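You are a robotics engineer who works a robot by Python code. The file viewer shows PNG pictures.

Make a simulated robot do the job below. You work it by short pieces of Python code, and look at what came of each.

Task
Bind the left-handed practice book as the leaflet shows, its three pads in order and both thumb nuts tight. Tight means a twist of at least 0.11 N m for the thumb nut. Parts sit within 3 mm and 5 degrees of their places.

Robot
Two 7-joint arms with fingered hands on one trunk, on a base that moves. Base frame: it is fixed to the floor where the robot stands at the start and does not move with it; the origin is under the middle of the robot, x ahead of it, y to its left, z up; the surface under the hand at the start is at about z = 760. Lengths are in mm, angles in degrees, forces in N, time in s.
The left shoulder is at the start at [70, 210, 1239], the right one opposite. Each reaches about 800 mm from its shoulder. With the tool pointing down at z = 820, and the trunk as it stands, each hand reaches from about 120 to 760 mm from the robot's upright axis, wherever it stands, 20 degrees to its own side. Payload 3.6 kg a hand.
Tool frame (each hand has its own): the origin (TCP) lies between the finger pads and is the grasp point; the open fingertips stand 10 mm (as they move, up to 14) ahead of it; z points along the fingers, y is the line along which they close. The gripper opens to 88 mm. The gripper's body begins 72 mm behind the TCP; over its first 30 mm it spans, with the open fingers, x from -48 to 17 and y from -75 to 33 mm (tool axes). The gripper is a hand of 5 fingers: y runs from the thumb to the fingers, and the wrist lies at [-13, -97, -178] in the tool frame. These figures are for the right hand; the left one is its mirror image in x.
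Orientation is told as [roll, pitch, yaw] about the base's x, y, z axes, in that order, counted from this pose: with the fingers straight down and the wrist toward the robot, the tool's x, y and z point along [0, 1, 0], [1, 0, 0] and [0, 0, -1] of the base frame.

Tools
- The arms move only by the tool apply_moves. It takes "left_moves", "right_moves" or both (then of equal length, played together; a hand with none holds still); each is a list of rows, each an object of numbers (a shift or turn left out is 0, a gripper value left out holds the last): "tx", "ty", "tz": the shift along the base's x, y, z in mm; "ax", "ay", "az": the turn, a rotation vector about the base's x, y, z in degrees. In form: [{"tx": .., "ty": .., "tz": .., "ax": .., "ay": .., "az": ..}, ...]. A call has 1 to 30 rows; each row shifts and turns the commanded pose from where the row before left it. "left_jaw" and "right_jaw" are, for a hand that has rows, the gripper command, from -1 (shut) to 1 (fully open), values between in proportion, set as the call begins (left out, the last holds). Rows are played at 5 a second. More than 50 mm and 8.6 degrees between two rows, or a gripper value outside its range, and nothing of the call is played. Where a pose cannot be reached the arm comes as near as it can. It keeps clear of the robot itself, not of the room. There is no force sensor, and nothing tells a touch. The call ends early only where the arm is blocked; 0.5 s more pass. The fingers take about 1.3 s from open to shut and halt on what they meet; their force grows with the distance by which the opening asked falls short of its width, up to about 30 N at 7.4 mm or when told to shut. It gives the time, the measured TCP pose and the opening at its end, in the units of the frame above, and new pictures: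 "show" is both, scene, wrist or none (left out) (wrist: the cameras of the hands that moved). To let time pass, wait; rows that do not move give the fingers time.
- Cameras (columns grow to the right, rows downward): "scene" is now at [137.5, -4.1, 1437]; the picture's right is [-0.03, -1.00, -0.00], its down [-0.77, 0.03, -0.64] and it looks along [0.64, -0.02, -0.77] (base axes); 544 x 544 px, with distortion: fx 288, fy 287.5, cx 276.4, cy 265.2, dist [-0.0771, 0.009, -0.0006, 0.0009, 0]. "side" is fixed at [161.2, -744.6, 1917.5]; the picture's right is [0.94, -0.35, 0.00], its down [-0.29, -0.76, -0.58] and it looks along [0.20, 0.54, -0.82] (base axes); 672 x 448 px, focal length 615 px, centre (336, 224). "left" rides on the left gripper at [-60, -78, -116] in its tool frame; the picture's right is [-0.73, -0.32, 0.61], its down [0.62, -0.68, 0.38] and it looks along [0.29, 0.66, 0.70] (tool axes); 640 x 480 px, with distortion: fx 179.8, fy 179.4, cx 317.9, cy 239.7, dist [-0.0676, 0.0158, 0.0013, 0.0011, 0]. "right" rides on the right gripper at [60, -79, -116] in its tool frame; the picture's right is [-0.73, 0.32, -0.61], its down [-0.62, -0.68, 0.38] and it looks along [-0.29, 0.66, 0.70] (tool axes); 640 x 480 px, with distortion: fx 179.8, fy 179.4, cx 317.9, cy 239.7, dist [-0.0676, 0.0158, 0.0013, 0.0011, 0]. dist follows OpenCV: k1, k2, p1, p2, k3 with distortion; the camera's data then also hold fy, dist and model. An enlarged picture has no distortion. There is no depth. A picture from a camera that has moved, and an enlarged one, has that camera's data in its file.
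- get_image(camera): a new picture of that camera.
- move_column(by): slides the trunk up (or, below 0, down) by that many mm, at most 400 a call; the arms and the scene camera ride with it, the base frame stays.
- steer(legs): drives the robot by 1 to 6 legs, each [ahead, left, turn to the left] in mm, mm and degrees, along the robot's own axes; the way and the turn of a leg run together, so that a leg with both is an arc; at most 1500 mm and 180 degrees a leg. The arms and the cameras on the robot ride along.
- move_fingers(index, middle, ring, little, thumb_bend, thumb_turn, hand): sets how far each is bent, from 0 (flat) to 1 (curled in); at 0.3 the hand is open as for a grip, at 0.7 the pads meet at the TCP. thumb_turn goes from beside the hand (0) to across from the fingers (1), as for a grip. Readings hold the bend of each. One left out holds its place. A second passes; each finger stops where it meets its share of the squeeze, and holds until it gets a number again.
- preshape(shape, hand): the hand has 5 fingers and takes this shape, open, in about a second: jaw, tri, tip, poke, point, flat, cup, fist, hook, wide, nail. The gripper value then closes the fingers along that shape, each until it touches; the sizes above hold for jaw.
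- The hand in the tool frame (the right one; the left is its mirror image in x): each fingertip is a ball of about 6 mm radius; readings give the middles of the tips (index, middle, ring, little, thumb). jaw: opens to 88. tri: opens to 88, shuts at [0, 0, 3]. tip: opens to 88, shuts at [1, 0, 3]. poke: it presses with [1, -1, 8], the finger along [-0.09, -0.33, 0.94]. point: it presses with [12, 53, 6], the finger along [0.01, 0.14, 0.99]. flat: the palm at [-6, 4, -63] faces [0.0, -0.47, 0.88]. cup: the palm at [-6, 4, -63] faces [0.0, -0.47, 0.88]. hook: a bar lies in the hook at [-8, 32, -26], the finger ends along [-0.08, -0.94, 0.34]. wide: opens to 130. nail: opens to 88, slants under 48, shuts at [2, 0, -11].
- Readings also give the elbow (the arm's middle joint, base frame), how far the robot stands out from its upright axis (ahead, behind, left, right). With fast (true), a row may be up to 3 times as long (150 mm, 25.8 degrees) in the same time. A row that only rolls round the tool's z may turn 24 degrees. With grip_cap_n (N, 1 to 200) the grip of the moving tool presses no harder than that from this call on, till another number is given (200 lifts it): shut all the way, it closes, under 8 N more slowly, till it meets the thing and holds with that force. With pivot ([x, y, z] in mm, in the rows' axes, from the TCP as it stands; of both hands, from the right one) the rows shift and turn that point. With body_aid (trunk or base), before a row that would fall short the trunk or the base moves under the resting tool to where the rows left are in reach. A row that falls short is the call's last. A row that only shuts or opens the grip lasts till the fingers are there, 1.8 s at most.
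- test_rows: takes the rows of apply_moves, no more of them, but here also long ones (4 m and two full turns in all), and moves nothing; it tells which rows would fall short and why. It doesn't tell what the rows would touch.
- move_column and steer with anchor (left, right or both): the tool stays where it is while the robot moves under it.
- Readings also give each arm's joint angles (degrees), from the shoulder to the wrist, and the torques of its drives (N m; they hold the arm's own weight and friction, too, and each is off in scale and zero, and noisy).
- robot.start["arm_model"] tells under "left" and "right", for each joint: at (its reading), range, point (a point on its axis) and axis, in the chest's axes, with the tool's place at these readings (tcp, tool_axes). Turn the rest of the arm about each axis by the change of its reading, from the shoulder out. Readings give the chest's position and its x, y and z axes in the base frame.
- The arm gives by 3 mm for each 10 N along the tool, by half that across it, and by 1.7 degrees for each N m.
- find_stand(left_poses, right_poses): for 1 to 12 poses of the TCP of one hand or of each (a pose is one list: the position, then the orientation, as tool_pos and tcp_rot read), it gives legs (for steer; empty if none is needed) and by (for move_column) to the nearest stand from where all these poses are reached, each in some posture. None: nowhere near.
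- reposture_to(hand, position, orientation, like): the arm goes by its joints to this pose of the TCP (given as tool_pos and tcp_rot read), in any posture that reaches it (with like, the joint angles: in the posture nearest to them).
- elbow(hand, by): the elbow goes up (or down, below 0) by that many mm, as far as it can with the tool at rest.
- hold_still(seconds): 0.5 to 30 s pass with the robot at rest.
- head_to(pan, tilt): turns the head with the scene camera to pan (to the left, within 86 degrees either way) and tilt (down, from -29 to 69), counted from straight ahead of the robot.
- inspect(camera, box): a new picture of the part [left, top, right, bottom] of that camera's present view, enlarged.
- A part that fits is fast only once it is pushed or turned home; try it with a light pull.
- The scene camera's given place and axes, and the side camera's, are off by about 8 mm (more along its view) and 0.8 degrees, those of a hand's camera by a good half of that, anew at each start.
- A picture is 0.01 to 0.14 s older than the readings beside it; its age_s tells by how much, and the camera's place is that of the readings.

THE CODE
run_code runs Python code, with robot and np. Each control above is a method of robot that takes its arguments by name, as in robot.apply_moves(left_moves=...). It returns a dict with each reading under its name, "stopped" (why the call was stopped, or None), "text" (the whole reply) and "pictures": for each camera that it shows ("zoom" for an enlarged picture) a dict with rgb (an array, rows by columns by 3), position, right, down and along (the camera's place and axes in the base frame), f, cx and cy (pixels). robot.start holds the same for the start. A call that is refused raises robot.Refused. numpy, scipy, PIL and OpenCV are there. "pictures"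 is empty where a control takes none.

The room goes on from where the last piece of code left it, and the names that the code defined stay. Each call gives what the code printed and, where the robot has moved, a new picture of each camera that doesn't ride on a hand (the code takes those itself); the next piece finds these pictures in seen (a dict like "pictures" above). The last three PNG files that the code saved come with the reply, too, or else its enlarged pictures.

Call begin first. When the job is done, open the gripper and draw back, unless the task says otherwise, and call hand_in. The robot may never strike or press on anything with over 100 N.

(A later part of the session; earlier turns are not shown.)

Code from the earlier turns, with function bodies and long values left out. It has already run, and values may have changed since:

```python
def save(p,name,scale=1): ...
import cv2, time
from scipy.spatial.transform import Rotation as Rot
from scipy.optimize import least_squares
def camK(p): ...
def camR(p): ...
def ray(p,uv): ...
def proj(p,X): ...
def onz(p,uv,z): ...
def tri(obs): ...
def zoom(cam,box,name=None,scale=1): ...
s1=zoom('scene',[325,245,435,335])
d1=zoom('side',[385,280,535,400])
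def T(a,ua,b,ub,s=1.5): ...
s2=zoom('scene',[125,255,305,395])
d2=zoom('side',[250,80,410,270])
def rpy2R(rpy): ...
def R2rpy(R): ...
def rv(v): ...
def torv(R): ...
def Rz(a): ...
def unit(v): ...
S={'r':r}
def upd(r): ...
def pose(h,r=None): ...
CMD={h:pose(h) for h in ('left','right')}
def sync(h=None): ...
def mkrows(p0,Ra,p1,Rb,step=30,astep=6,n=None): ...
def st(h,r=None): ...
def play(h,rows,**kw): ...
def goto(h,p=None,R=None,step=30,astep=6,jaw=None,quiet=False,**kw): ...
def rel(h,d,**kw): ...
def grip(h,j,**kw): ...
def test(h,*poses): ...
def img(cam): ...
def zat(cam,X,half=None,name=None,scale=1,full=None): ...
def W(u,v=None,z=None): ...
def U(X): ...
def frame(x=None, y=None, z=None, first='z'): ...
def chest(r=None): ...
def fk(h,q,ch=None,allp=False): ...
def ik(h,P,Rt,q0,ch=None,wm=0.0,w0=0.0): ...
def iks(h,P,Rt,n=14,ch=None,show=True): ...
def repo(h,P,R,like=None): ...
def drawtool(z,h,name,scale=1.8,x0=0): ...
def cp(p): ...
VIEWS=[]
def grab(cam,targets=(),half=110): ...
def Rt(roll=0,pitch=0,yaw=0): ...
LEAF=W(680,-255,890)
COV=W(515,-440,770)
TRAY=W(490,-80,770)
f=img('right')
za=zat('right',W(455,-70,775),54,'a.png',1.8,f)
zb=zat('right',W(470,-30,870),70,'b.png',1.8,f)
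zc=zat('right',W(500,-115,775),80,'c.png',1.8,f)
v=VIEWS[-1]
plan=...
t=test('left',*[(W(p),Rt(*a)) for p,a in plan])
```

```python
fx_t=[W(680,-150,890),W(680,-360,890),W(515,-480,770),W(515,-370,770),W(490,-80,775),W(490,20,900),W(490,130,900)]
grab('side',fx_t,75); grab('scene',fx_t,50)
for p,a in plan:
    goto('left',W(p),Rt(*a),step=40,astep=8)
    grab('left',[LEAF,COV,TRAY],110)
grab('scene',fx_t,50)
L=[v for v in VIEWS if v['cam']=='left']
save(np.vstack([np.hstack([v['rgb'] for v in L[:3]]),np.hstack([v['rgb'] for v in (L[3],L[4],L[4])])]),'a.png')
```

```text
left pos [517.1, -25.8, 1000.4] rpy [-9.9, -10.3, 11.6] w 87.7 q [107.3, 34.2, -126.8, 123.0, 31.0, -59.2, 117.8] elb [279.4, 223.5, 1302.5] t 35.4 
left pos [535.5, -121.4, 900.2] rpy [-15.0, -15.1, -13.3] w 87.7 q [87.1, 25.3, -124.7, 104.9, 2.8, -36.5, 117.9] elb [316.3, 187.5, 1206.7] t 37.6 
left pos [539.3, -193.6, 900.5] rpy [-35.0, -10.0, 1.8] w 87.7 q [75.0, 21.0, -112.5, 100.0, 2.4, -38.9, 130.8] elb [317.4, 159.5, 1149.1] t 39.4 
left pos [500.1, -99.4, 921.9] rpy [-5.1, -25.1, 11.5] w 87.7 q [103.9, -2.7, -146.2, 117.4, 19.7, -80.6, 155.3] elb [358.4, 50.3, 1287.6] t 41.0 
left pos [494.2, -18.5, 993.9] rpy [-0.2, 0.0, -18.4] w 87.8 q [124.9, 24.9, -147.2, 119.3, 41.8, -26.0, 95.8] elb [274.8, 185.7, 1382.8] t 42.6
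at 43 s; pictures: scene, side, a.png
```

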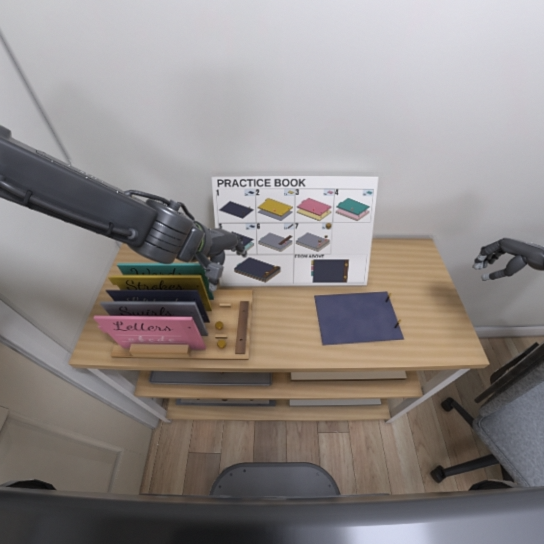

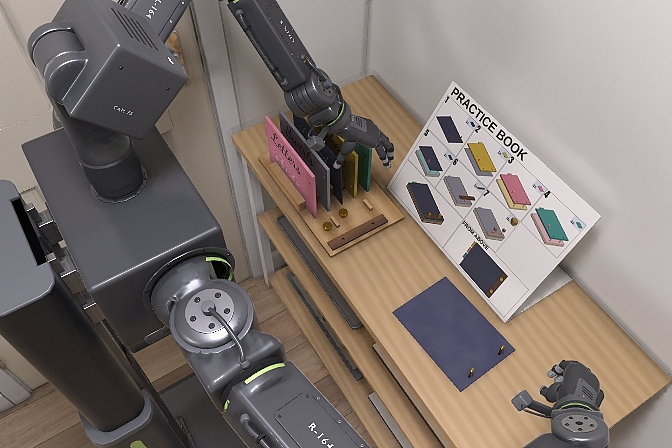

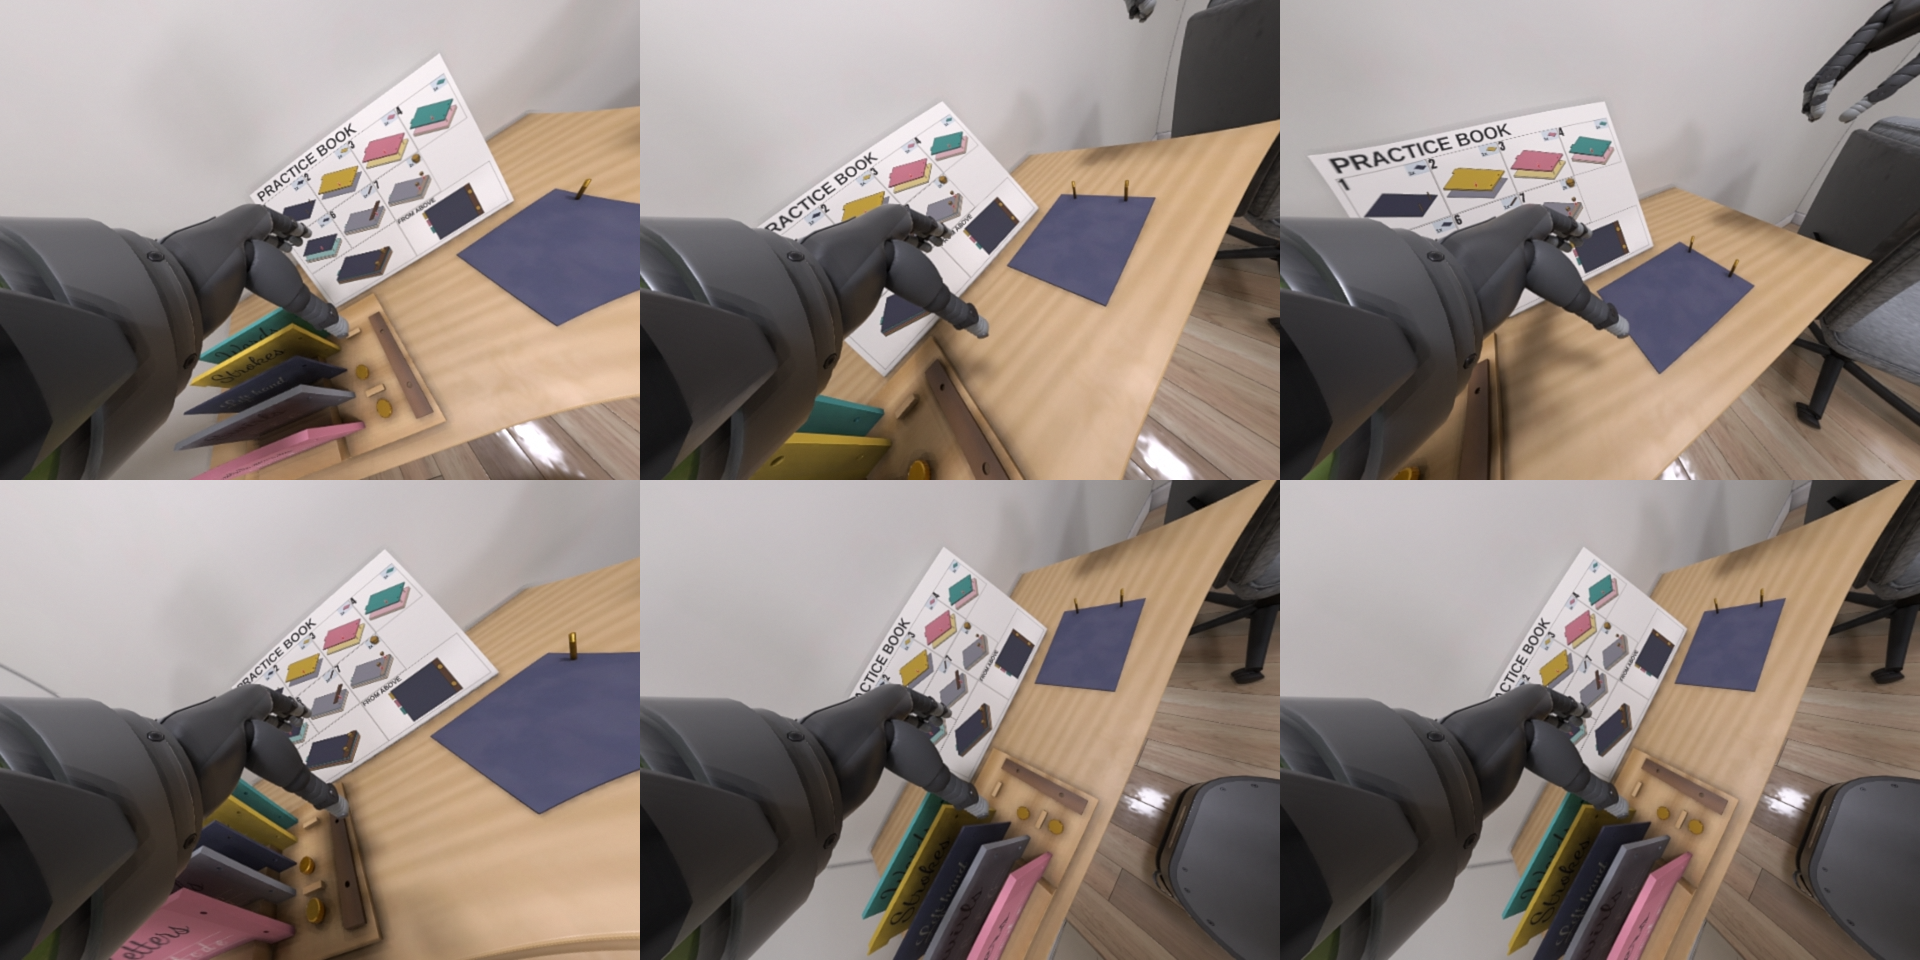

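```python
from scipy.sparse import lil_matrix
CAMS=['scene','side','left','right']; CAL={c:np.zeros(6) for c in CAMS}
def cal(p,cam=None,extra=None):
    cam=cam or p['cam']; d=CAL[cam]+(extra if extra is not None else 0); R=camR(p); q=dict(p)
    R2=R@rv(d[:3]); q['position']=np.array(p['position'])+R@d[3:]; q['right'],q['down'],q['along']=R2.T; q['cam']=cam; q['cald']=True
    return q
def rectify(p,O,e1,e2,w,h,res):
    xs,ys=np.meshgrid(np.arange(int(w/res))*res,np.arange(int(h/res))*res)
    X=O+xs[...,None]*e1+ys[...,None]*e2
    Xc=(X-p['position'])@camR(p); K,d=camK(p); zc=np.maximum(Xc[...,2],1e-3); x=Xc[...,0]/zc; y=Xc[...,1]/zc; r2=x*x+y*y
    k=1+d[0]*r2+d[1]*r2*r2; xd=x*k+2*d[2]*x*y+d[3]*(r2+2*x*x); yd=y*k+d[2]*(r2+2*y*y)+2*d[3]*x*y
    return cv2.remap(p['rgb'],(K[0,0]*xd+K[0,2]).astype('f4'),(K[1,1]*yd+K[1,2]).astype('f4'),cv2.INTER_CUBIC,borderValue=0)
LO=W(760,-35,1030); Le1=W(0,-1,0); Le2=W(unit([612-760,0,762-1030])); RES=0.5
def match_all(search,VX={}):
    ref=VIEWS[-1]
    A=[rectify(cal(z),LO,Le1,Le2,440,320,RES) for z in ref['z'][:2]]
    ref_im=np.where(A[1].sum(2,keepdims=True)>0,A[1],0); m0=cv2.erode((A[0].sum(2)>0).astype('u1'),np.ones((9,9)))>0; ref_im[m0]=A[0][m0]
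    g=cv2.cvtColor(ref_im,cv2.COLOR_RGB2GRAY); mask=np.zeros_like(g); mask[30:-40,40:-40]=1; mask[280:,:170]=0; mask[cv2.dilate((g==0).astype('u1'),np.ones((45,45)))>0]=0
    F=cv2.goodFeaturesToTrack(cv2.GaussianBlur(g,(0,0),1.5),90,0.02,28,mask=mask,blockSize=9)[:,0].astype(int)
    obs=[]; hp=20
    gb=cv2.GaussianBlur(ref_im,(0,0),1.2)
    for v in VIEWS:
        for z in v['z']:
            c=cal(z,extra=VX.get(v['id'])); im=rectify(c,LO,Le1,Le2,440,320,RES)
            if (im.sum(2)>0).mean()<0.03: continue
            imb=cv2.GaussianBlur(im,(0,0),1.2)
            for k,(x,y) in enumerate(F):
                x0,y0=max(0,x-hp-search),max(0,y-hp-search); sub=imb[y0:y+hp+search+1,x0:x+hp+search+1]
                if sub.max()==0: continue
                sc=cv2.matchTemplate(sub,gb[y-hp:y+hp+1,x-hp:x+hp+1],cv2.TM_CCOEFF_NORMED); _,mx,_,(i,j)=cv2.minMaxLoc(sc)
                if mx<0.93 or not(0<i<sc.shape[1]-1 and 0<j<sc.shape[0]-1): continue
                if (im[y0+j:y0+j+2*hp+1,x0+i:x0+i+2*hp+1].sum(2)==0).mean()>0.01: continue
                dx=.5*(sc[j,i-1]-sc[j,i+1])/(sc[j,i-1]-2*mx+sc[j,i+1]); dy=.5*(sc[j-1,i]-sc[j+1,i])/(sc[j-1,i]-2*mx+sc[j+1,i])
                X=LO+(x0+i+hp+dx)*RES*Le1+(y0+j+hp+dy)*RES*Le2
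                obs.append((z,'L%d'%k,proj(c,X)[0]))
    save(ref_im,'a.png')
    return obs,{'L%d'%k:LO+x*RES*Le1+y*RES*Le2 for k,(x,y) in enumerate(F)}
def BA(obs,P0,sig_t=0.3,sig_r=0.06):
    names=sorted({o[1] for o in obs}); ni={n:i for i,n in enumerate(names)}; vids=sorted({o[0]['id'] for o in obs}); vi={n:i for i,n in enumerate(vids)}
    ci=np.array([CAMS.index(o[0]['cam']) for o in obs]); vv=np.array([vi[o[0]['id']] for o in obs]); pi=np.array([ni[o[1]] for o in obs])
    Rs=np.array([camR(o[0]) for o in obs]); Cs=np.array([o[0]['position'] for o in obs])
    nn=np.array([(lambda d:d[:2]/d[2])(camR(o[0]).T@ray(o[0],o[2])[1]) for o in obs])
    nv=len(vids); x0=np.r_[np.concatenate([CAL[c] for c in CAMS]),np.zeros(6*nv),np.concatenate([P0[n] for n in names])]
    def res(x):
        d=x[:24].reshape(4,6)[ci]+x[24:24+6*nv].reshape(nv,6)[vv]; X=x[24+6*nv:].reshape(-1,3)[pi]
        Xc=np.einsum('nji,nj->ni',Rs,X-Cs)-d[:,3:]; Xc=Rot.from_rotvec(np.radians(d[:,:3])).inv().apply(Xc)
        return (Xc[:,:2]-nn*Xc[:,2:])/np.sqrt(1+(nn**2).sum(1))[:,None]
    def f(x):
        e=res(x)/0.25; e=e/np.sqrt(np.sqrt(1+(e**2).sum(1,keepdims=True)/2))
        return np.r_[e.ravel(),(x[24:24+6*nv].reshape(nv,6)/np.array([sig_r]*3+[sig_t]*3)).ravel(),(x[:24].reshape(4,6)/np.array([1,1,1,10,10,10])).ravel()]
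    s=least_squares(f,x0,method='lm',max_nfev=20*len(x0)); x=s.x
    for i,c in enumerate(CAMS): CAL[c]=x[6*i:6*i+6]; print(c,CAL[c])
    e=np.linalg.norm(res(x),axis=1); VX={n:x[24+6*i:30+6*i] for n,i in vi.items()}
    for n,i in vi.items(): print(n,VIEWS[n]['cam'],(vv==i).sum(),'med %.2f'%np.median(e[vv==i]),VX[n])
    return {n:x[24+6*nv+3*i:27+6*nv+3*i] for n,i in ni.items()},VX,e
t0=time.time(); obs,P0=match_all(50); print(len(obs),time.time()-t0)
PT,VX,e=BA(obs,P0); print(time.time()-t0)
```

```text
1145 55.30325531959534
scene [-0.11 -0.06  0.2   9.75  6.63  1.36]
side [ 0.05 -0.08  0.05  1.4   3.16  9.09]
left [  0.02  -0.03   0.07   3.91  -1.06 -11.4 ]
right [-0.07 -0.05 -0.42 -0.69  2.23 -4.94]
0 right 78 med 0.05 [-0.08 -0.1  -0.09 -0.57  0.29  0.05]
1 right 79 med 0.06 [-0.08  0.01  0.15  0.05 -0.05  0.29]
2 right 84 med 0.05 [ 0.03 -0.04  0.    0.3   0.1  -0.07]
3 right 74 med 0.06 [ 0.   -0.03  0.02  0.19  0.15 -0.42]
4 right 73 med 0.07 [ 0.03  0.08 -0.05  0.09 -0.17  0.13]
5 right 27 med 0.06 [ 0.03  0.04  0.05 -0.   -0.11 -0.17]
7 right 76 med 0.06 [ 0.07  0.03 -0.09 -0.06 -0.21  0.18]
8 side 81 med 0.07 [ 0.   -0.    0.    0.    0.    0.01]
9 scene 105 med 0.08 [0.   0.02 0.02 0.12 0.01 0.1 ]
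10 left 83 med 0.08 [-0.05 -0.    0.04  0.11 -0.03 -0.06]
11 left 58 med 0.07 [ 0.04 -0.07 -0.04 -0.37 -0.32 -0.2 ]
12 left 60 med 0.07 [ 0.03  0.01  0.05 -0.06 -0.03  0.18]
13 left 69 med 0.05 [ 0.03  0.17  0.02  0.68  0.04 -0.35]
14 left 88 med 0.07 [-0.04 -0.11 -0.08 -0.36  0.34  0.43]
15 scene 110 med 0.07 [-0.   -0.02 -0.02 -0.11 -0.   -0.1 ]
71.00018739700317
at 43 s; pictures: a.png
```

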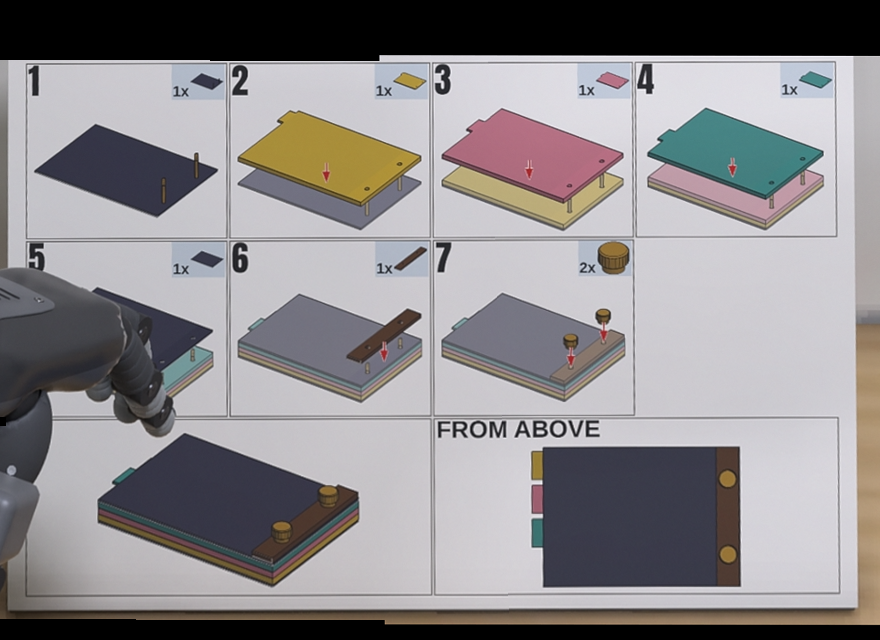

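```python
def virt(p,X,mm=30,px=300,up=(0,0,1)):
    # virtual pinhole camera at p's place aimed at X; p must be calibrated
    C=np.array(p['position']); a=unit(X-C); d=np.linalg.norm(X-C)
    rt=np.cross(a,up); 
    if np.linalg.norm(rt)<0.15: rt=np.cross(a,W(1,0,0))
    rt=unit(rt); dn=np.cross(a,rt); s=mm/px
    im=rectify(p,X-rt*s*(px/2)-dn*s*(px/2),rt,dn,mm+1e-6,mm+1e-6,s)
    return dict(rgb=im,position=C,right=rt,down=dn,along=a,f=d/s,cx=px/2,cy=px/2,cam=p.get('cam'),id=p.get('id'))
def montage(ps,name,cols=4,marks=None,cross=True,lines=None,gain=1.0):
    T=[]
    for i,p in enumerate(ps):
        im=np.clip(255*(p['rgb']/255.)**(1/gain),0,255).astype('u1').copy(); h,w=im.shape[:2]
        if cross:
            for a,b in [((w//2,0),(w//2,14)),((w//2,h-14),(w//2,h)),((0,h//2),(14,h//2)),((w-14,h//2),(w,h//2))]: cv2.line(im,a,b,(255,0,0),1)
        if marks is not None:
            for uv in proj(p,marks): cv2.circle(im,tuple((uv*16).astype(int)),16*2,(0,255,0),-1,cv2.LINE_AA,4)
        for ln in (lines or []):
            cv2.polylines(im,[(proj(p,ln)*16).astype(np.int32)],False,(255,0,0),1,cv2.LINE_AA,4)
        cv2.putText(im,'%d %s%s'%(i,p.get('cam'),p.get('id','')),(3,14),0,0.45,(255,255,255),1); im[-1]=255; im[:,-1]=255; T.append(im)
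    cols=min(cols,len(T))
    while len(T)%cols: T.append(np.zeros_like(T[0]))
    save(np.vstack([np.hstack(T[i:i+cols]) for i in range(0,len(T),cols)]),name)
def best(v,X,mg=25):
    c=[]
    for z in v['z']:
        q=cal(z,extra=VX.get(v['id'])); uv=proj(q,X)[0]; H,Wd=z['rgb'].shape[:2]
        if mg<uv[0]<Wd-mg and mg<uv[1]<H-mg and (X-q['position'])@q['along']>0: c.append(q)
    return max(c,key=lambda q:q['f']) if c else None
def allp(X,mm=30,px=300,ids=None): return [virt(b,X,mm,px) for b in [best(v,X) for v in VIEWS if ids is None or v['id'] in ids] if b is not None]
def Tc(ua,ub): return tri([(cal(s1,'scene'),np.array(ua)/1.5),(cal(d1,'side'),np.array(ub)/1.5)])
Pn,e1=Tc((691,392),(576,497)); Pf,e2=Tc((569,234),(747,369)); print(U(Pn),e1,U(Pf),e2)
pn=allp(Pn,24); montage(pn,'a.png',marks=[Pn]); pf=allp(Pf,24); montage(pf,'b.png',marks=[Pf])
```

```text
[ 467.52 -518.    802.37] [0.31 0.31] [ 547.57 -513.45  801.81] [0.16 0.16]
at 43 s; pictures: a.png, b.png
```

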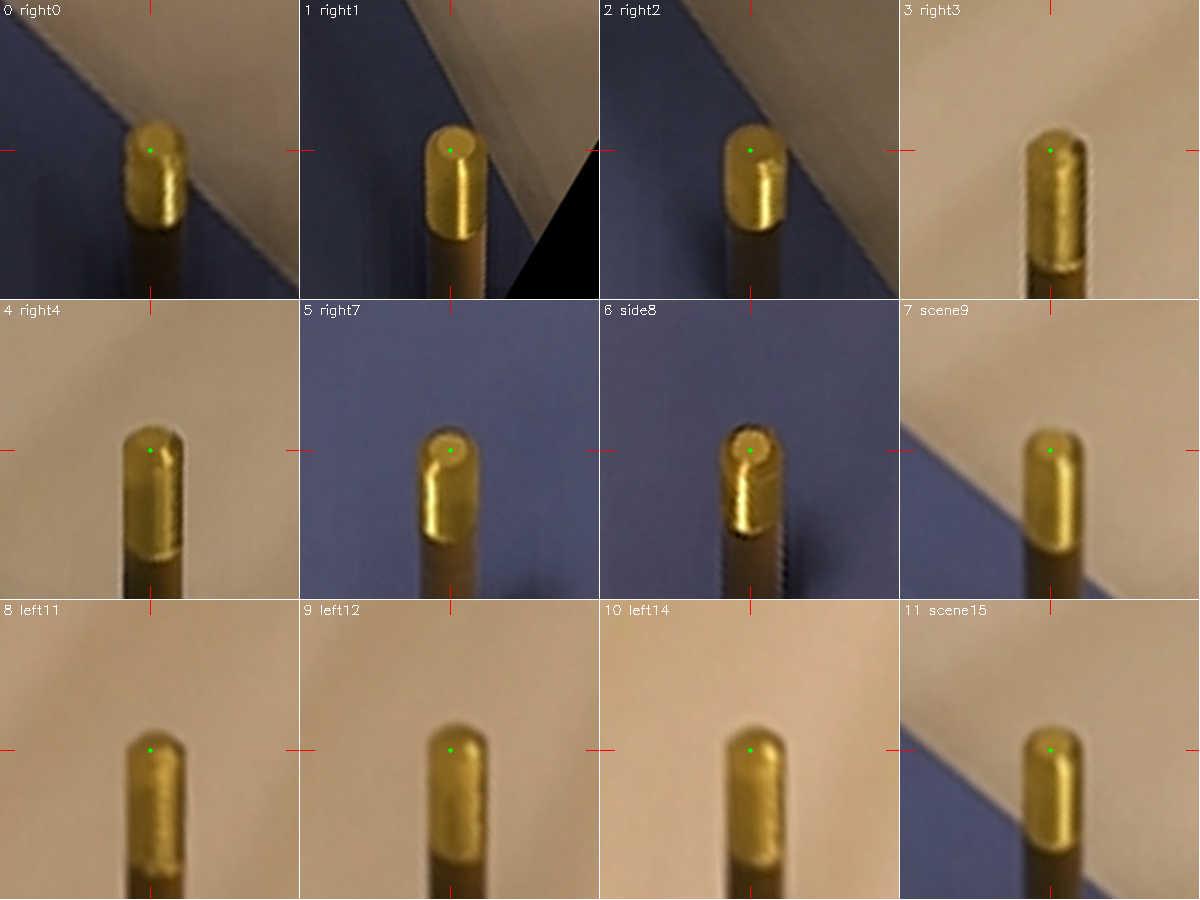

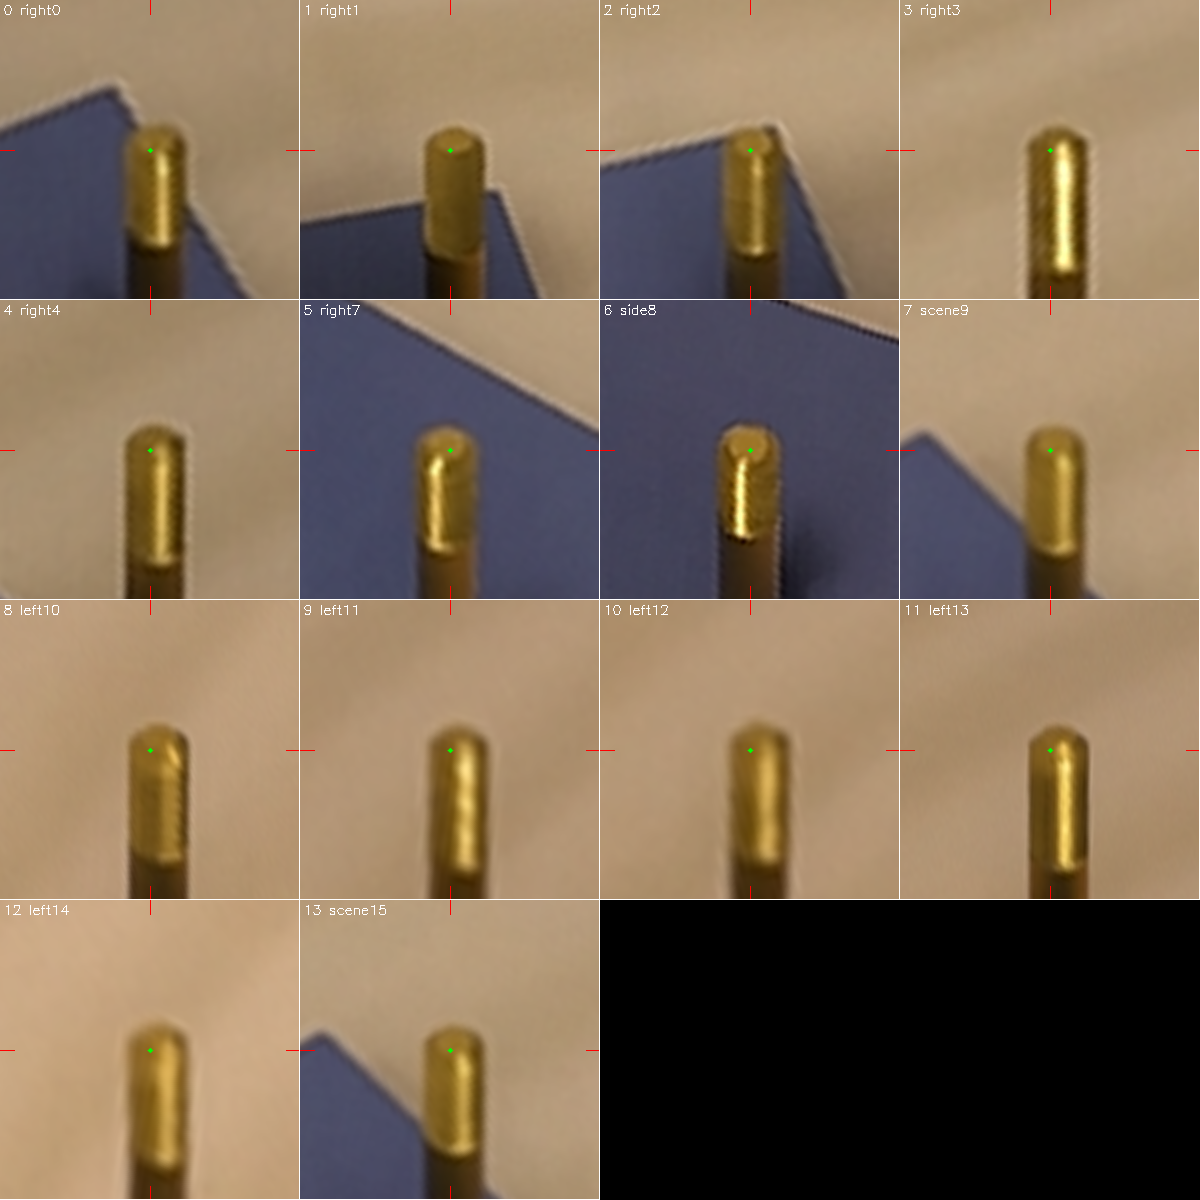

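```python
def click(ps,d,cols=4,px=300):
    # d: list of montage pixel coords
    o=[]
    for (x,y) in d:
        i=int(y//px)*cols+int(x//px); o.append((ps[i],(x%px,y%px)))
    X,e=tri(o); print(U(X).round(2),'err',e.round(2)); return X
Pn=click(pn,[(156,138),(456,143),(755,142),(1056,140),(154,440),(448,448),(751,446),(1053,443),(156,742),(458,738),(756,739),(1053,742)])
Pf=click(pf,[(157,139),(454,141),(753,142),(1057,138),(156,438),(446,443),(748,443),(1054,439),(159,737),(459,735),(759,735),(1059,737),(157,1036),(453,1040)])
print(np.linalg.norm(Pf-Pn), np.degrees(np.arctan2(*(U(Pf-Pn)[[1,0]]))))
for n,ua,ub in [('nearL',(233,659),(126,182)),('nearR',(732,514),(509,626)),('farR',(520,228),(815,391)),('postfar base',(539,293),(723,416)),('postnear base',(653,449),(556,543))]:
    X,e=Tc(ua,ub); print(n,U(X),e)
G={}
for n,ua,ub in [('pinkTL',(41,331),(275,131)),('pinkTR',(361,263),(447,341)),('pinkBR',(378,355),(450,488)),('yelTR',(341,141),(598,268)),('tealTR',(333,104),(646,246)),('tealTL',(56,153),(470,46)),('nut1',(397,274),(551,466)),('nut2',(422,326),(494,514)),('trayNR',(510,352),(508,622)),('trayFR',(456,157),(767,486)),('strip hole',(473,302),(549,562))]:
    G[n],e=tri([(cal(s2,'scene'),ua),(cal(d2,'side'),np.array(ub)/1.5)]); print(n,U(G[n]),e)
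py=allp(G['yelTR']+[0,0,-15],60,400); montage(py,'a.png',cols=3,marks=[G['yelTR']])
ph=allp(G['strip hole'],30); montage(ph,'b.png',marks=[G['strip hole']])
```

```text
[ 467.28 -518.32  803.39] err [0.51 0.15 0.26 0.17 0.08 0.14 0.23 0.17 0.38 0.31 0.18 0.16]
[ 547.   -513.59  803.36] err [0.39 0.09 0.05 0.24 0.11 0.09 0.34 0.22 0.17 0.16 0.17 0.25 0.06 0.23]
79.85995281582501 3.3913065240689453
nearL [ 423.26 -324.61  761.28] [0.15 0.15]
nearR [ 435.14 -532.8   761.96] [0.27 0.27]
farR [ 581.19 -524.15  763.12] [0.11 0.11]
postfar base [ 547.17 -513.95  763.76] [0.06 0.06]
postnear base [ 467.56 -518.61  763.22] [0.13 0.13]
pinkTL [410.26 169.72 918.13] [1.34 1.34]
pinkTR [411.65 -37.89 917.34] [0.19 0.19]
pinkBR [408.34 -37.13 769.98] [1. 1.]
yelTR [516.89 -39.61 919.  ] [0.95 0.95]
tealTR [553.06 -39.15 918.46] [0.31 0.31]
tealTL [555.21 169.44 918.23] [0.82 0.82]
nut1 [468.15 -65.38 783.47] [0.34 0.34]
nut2 [418.18 -76.5  781.47] [0.18 0.18]
trayNR [ 386.34 -142.53  767.57] [1.04 1.04]
trayFR [ 583.64 -144.71  769.19] [0.15 0.15]
strip hole [ 430.42 -122.89  776.28] [0.5 0.5]
at 43 s; pictures: a.png, b.png
```

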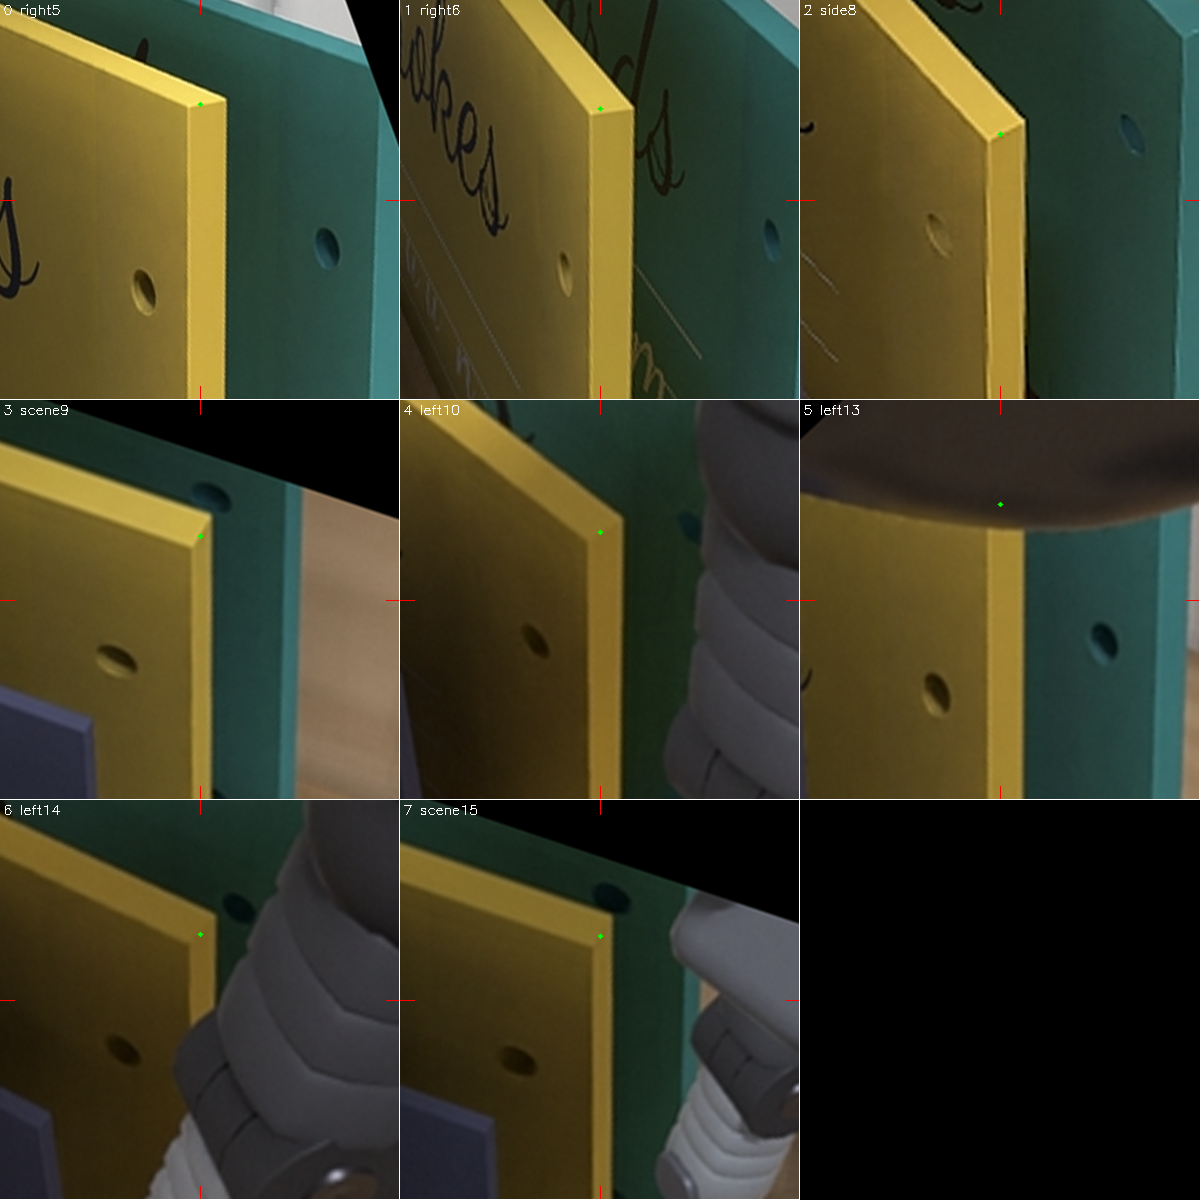

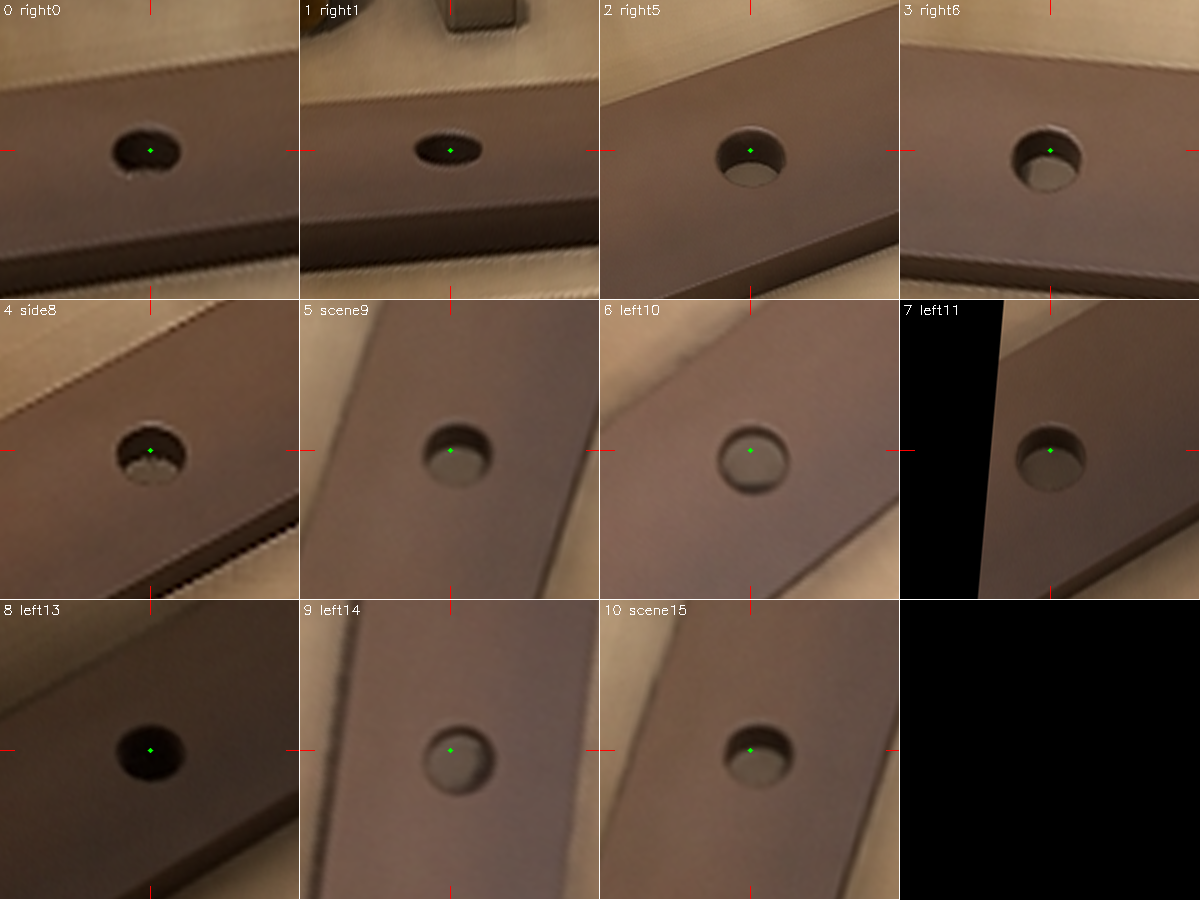

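```python
yF=click(py,[(187,108),(590,114),(987,142),(191,548),(587,543),(189,944),(593,948)],3,400)
yB=click(py,[(226,99),(634,108),(1025,120),(211,514),(624,518),(216,914),(612,914)],3,400)
yH=click(py,[(144,292),(564,274),(938,235),(116,660),(535,641),(936,694),(123,1050),(517,1060)],3,400)
def topview(p,u0,u1,v0,v1,z,res=0.25):
    # picture: up = +u, right = -v
    return rectify(p,W(u1,v1,z),W(0,-1,0),W(-1,0,0),v1-v0,u1-u0,res)
def gridtop(im,u0,u1,v0,v1,res=0.25,step=20):
    im=im.copy()
    for u in np.arange(np.ceil(u0/step)*step,u1,step):
        y=int(round((u1-u)/res)); cv2.line(im,(0,y),(25,y),(255,0,0),1); cv2.putText(im,'%d'%u,(27,y+4),0,0.4,(255,255,255),1)
    for v in np.arange(np.ceil(v0/step)*step,v1,step):
        x=int(round((v1-v)/res)); cv2.line(im,(x,0),(x,20),(255,0,0),1); cv2.putText(im,'%d'%v,(x-12,32),0,0.4,(255,255,255),1)
    return im
zs=cal(s2,'scene'); zd=cal(d2,'side')
save(gridtop(topview(zs,395,575,-60,200,918.5),395,575,-60,200),'a.png')
save(gridtop(topview(zd,395,575,-60,200,918.5),395,575,-60,200),'b.png')
```

```text
[514.93 -39.19 918.23] err [0.34 0.53 0.19 0.16 0.35 0.24 0.16]
[521.84 -39.36 918.5 ] err [0.41 0.44 0.19 0.13 0.3  0.07 0.03]
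[514.89 -26.5  885.04] err [0.19 0.45 0.27 0.14 0.31 0.27 0.11 0.12]
at 43 s; pictures: a.png, b.png
```

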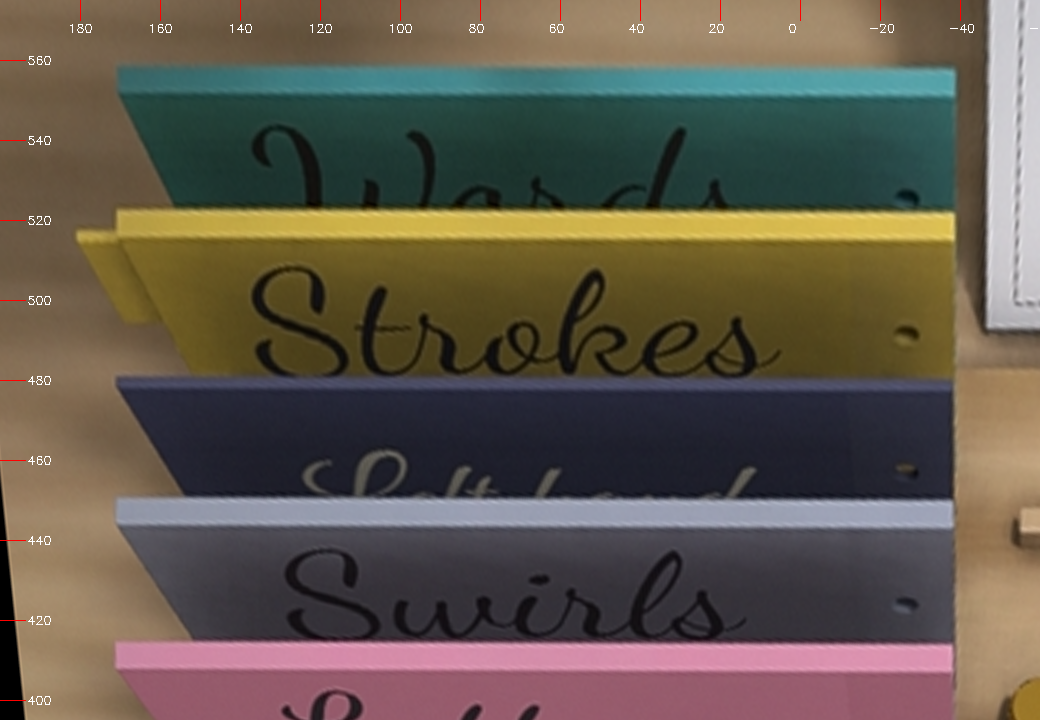

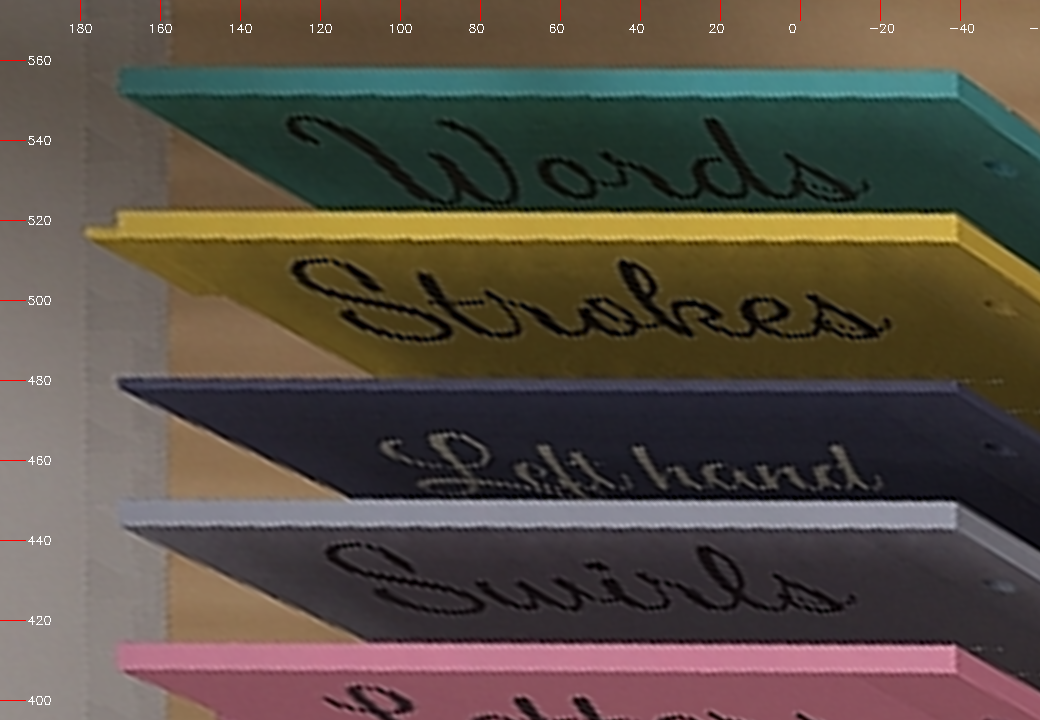

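```python
goto('left',W(480,-100,1020),Rt(0,0,-15))
r=upd(robot.steer(legs=[[15,-60,0]])); sync(); print(r['robot x, y, heading'],U(r['chest position']))
r=upd(robot.preshape(shape='tri',hand='left')); print(r['left_bend'],r['left_fingertips'])
for j in (-0.3,-0.68,-0.85): grip('left',j)
f=img('left'); p,R=pose('left'); zat('left',p+R@[0,0,-20],90,'a.png',1.5,f)
zat('side',p+[0,0,30],60,'b.png',1.5)
```

```text
left pos [488.8, 0.6, 1021.6] rpy [0.0, -0.2, -3.6] w 87.8 q [124.0, 32.8, -138.1, 123.1, 52.7, -43.0, 93.1] elb [256.1, 214.1, 1372.7] t 43.7 
[56.4, -256.7, 11.7] [   6.13 -261.06 1239.1 ]
[0.31, 0.3, 0.93, 0.93, 0.3, 0.97] [[-7.0, 49.1, 1.2], [6.2, 50.1, 2.7], [21.2, -5.8, -43.5], [31.1, -7.2, -47.2], [0.5, -50.5, 0.8]]
left width 29.0 bend [0.57, 0.57, 0.95, 0.96, 0.57, 1.0] tips [[-6.3, 21.0, 2.6], [7.3, 21.1, 3.4], [21.6, -6.4, -46.8], [30.8, -5.6, -51.9], [0.0, -20.7, 2.9]]
left width 10.7 bend [0.63, 0.64, 0.95, 0.96, 0.65, 1.0] tips [[-7.7, 13.0, 4.3], [6.4, 13.5, 3.4], [21.6, -6.4, -46.8], [30.8, -6.7, -52.0], [0.7, -12.1, 2.6]]
left width 5.6 bend [0.68, 0.68, 0.95, 0.96, 0.68, 1.0] tips [[-7.5, 7.4, 2.5], [6.9, 8.3, 3.3], [21.6, -6.4, -46.8], [30.8, -6.7, -52.0], [0.2, -7.2, 2.2]]
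at 51 s; pictures: scene, side, a.png, b.png
```

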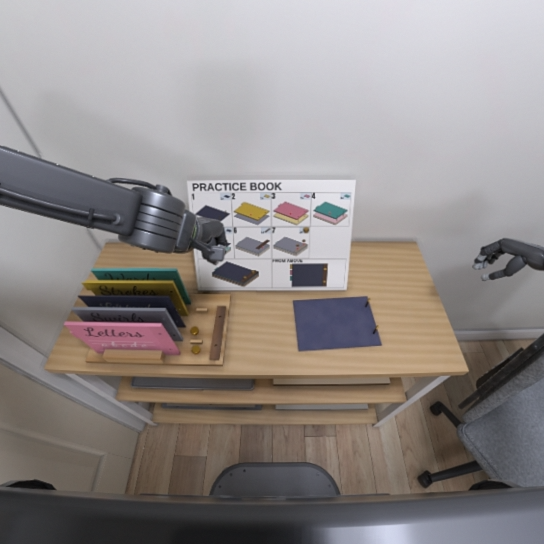

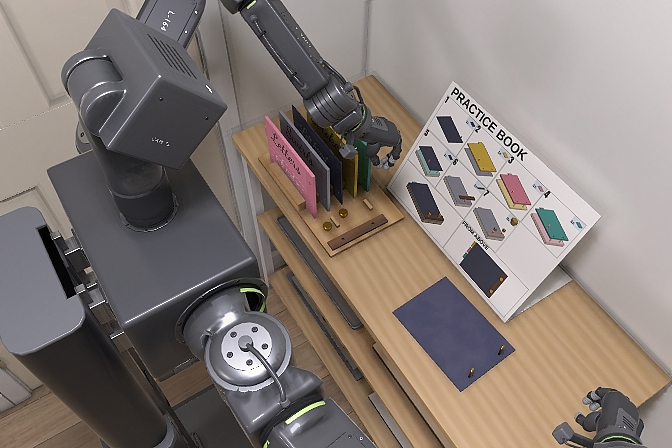

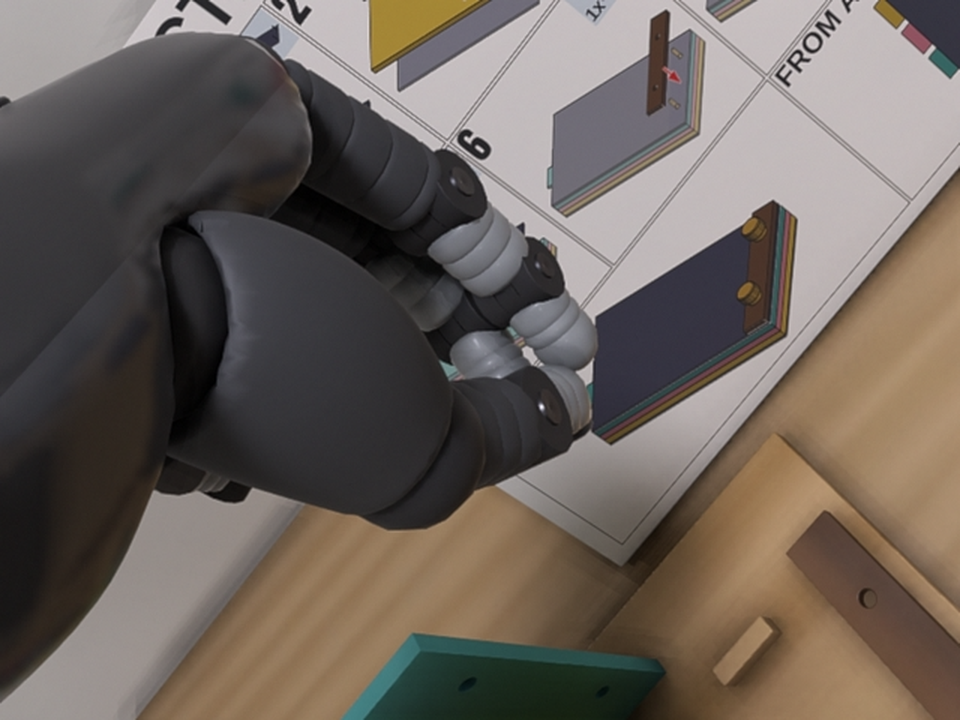

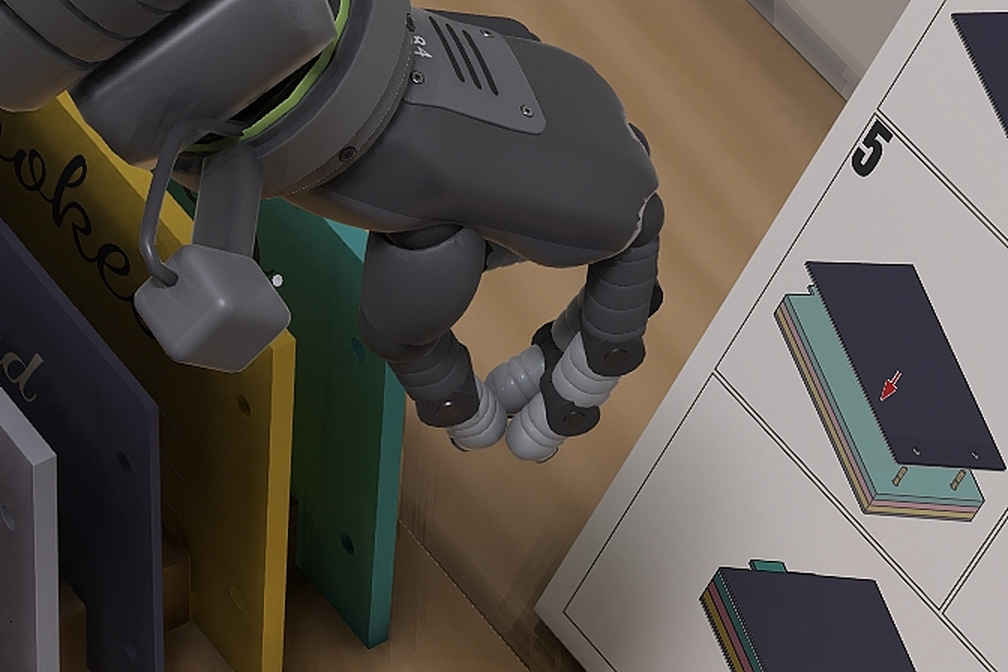

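```python
def see(cam,X,mm=30,px=300,full=None,up=(0,0,1)):
    full=full or img(cam); c=cal(full,cam); H,Wd=full['rgb'].shape[:2]
    v=virt(c,X,mm,8,up); a=v['right']*mm/2; b=v['down']*mm/2
    uv=proj(c,[X+a+b,X+a-b,X-a+b,X-a-b]); lo,hi=uv.min(0),uv.max(0); m=(lo+hi)/2
    hw=min(Wd/2,max((hi-lo)[0]/2*1.1+3,((hi-lo)[1]/2*1.1+3)*Wd/H,Wd/12)); hh=hw*H/Wd
    u=np.clip(m[0],hw,Wd-hw); w=np.clip(m[1],hh,H-hh)
    z=cal(cp(zoom(cam,[round(u-hw),round(w-hh),round(u+hw),round(w+hh)])),cam)
    q=virt(z,X,mm,px,up); q['src']=z; q['id']=''; return q
def ok(h,*poses):
    rows=[];p0,Ra=CMD[h]
    for p,R in poses:
        rows+=mkrows(p0,Ra,p,R,60,12); p0,Ra=np.array(p,float),R
    t=robot.test_rows(**{h+'_moves':[{k:float(v) for k,v in x.items()} for x in rows[:30]]})['text'].split('\n')[0]
    if 'short' in t: print(t); raise RuntimeError('unreachable')
def go(h,p=None,R=None,**kw):
    p=CMD[h][0] if p is None else p; R=CMD[h][1] if R is None else R
    ok(h,(p,R)); return goto(h,p,R,**kw)
def settle(h,P,R,tol=0.4,n=2):
    for i in range(n):
        p,Rm=pose(h); e=P-p; w=torv(R@Rm.T)
        if np.linalg.norm(e)<tol and np.linalg.norm(w)<0.25: break
        assert np.linalg.norm(e)<8 and np.linalg.norm(w)<4,(e,w)
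        goto(h,CMD[h][0]+e,rv(w)@CMD[h][1],quiet=True)
    print(h,'at',U(pose(h)[0]),'err',U(pose(h)[0]-P),torv(pose(h)[1]@R.T))
ps=[see(c,X,24) for c in ('scene','side') for X in (Pn,Pf)]; montage(ps,'a.png',marks=[Pn,Pf])
grip('left',-0.64)
Rp=Rt(0,-5,0)
go('left',W(518,66,990),Rp); go('left',W(518,66,935),Rp,step=15); settle('left',W(518,66,935),Rp)
print(U(S['r']['left_elbow']))
ps=[see(c,W(518,66,925),110,500) for c in ('scene','side','left')]; 
p,R=pose('left'); montage(ps,'b.png',marks=[p+R@t for t in S['r']['left_fingertips']])
```

```text
left width 15.8 bend [0.63, 0.63, 0.95, 0.96, 0.63, 1.0] tips [[-7.1, 14.4, 3.0], [7.2, 13.5, 3.0], [21.6, -6.4, -46.8], [29.7, -6.8, -51.8], [-0.6, -15.3, 2.8]]
left pos [493.8, 168.4, 989.9] rpy [-0.3, -4.8, 11.7] w 15.9 q [105.9, 74.9, -123.1, 116.7, 47.4, -45.1, 62.3] elb [124.1, 272.4, 1247.9] t 53.3 
left pos [494.6, 168.5, 934.1] rpy [-0.2, -4.8, 11.7] w 15.9 q [96.5, 71.8, -123.1, 112.9, 36.4, -40.0, 71.3] elb [138.3, 266.2, 1234.0] t 54.7 
left at [517.73  68.39 934.4 ] err [-0.27  2.39 -0.6 ] [-0.16  0.27 -0.31]
[ 189.78  235.75 1233.1 ]
at 56 s; pictures: scene, side, a.png, b.png
```

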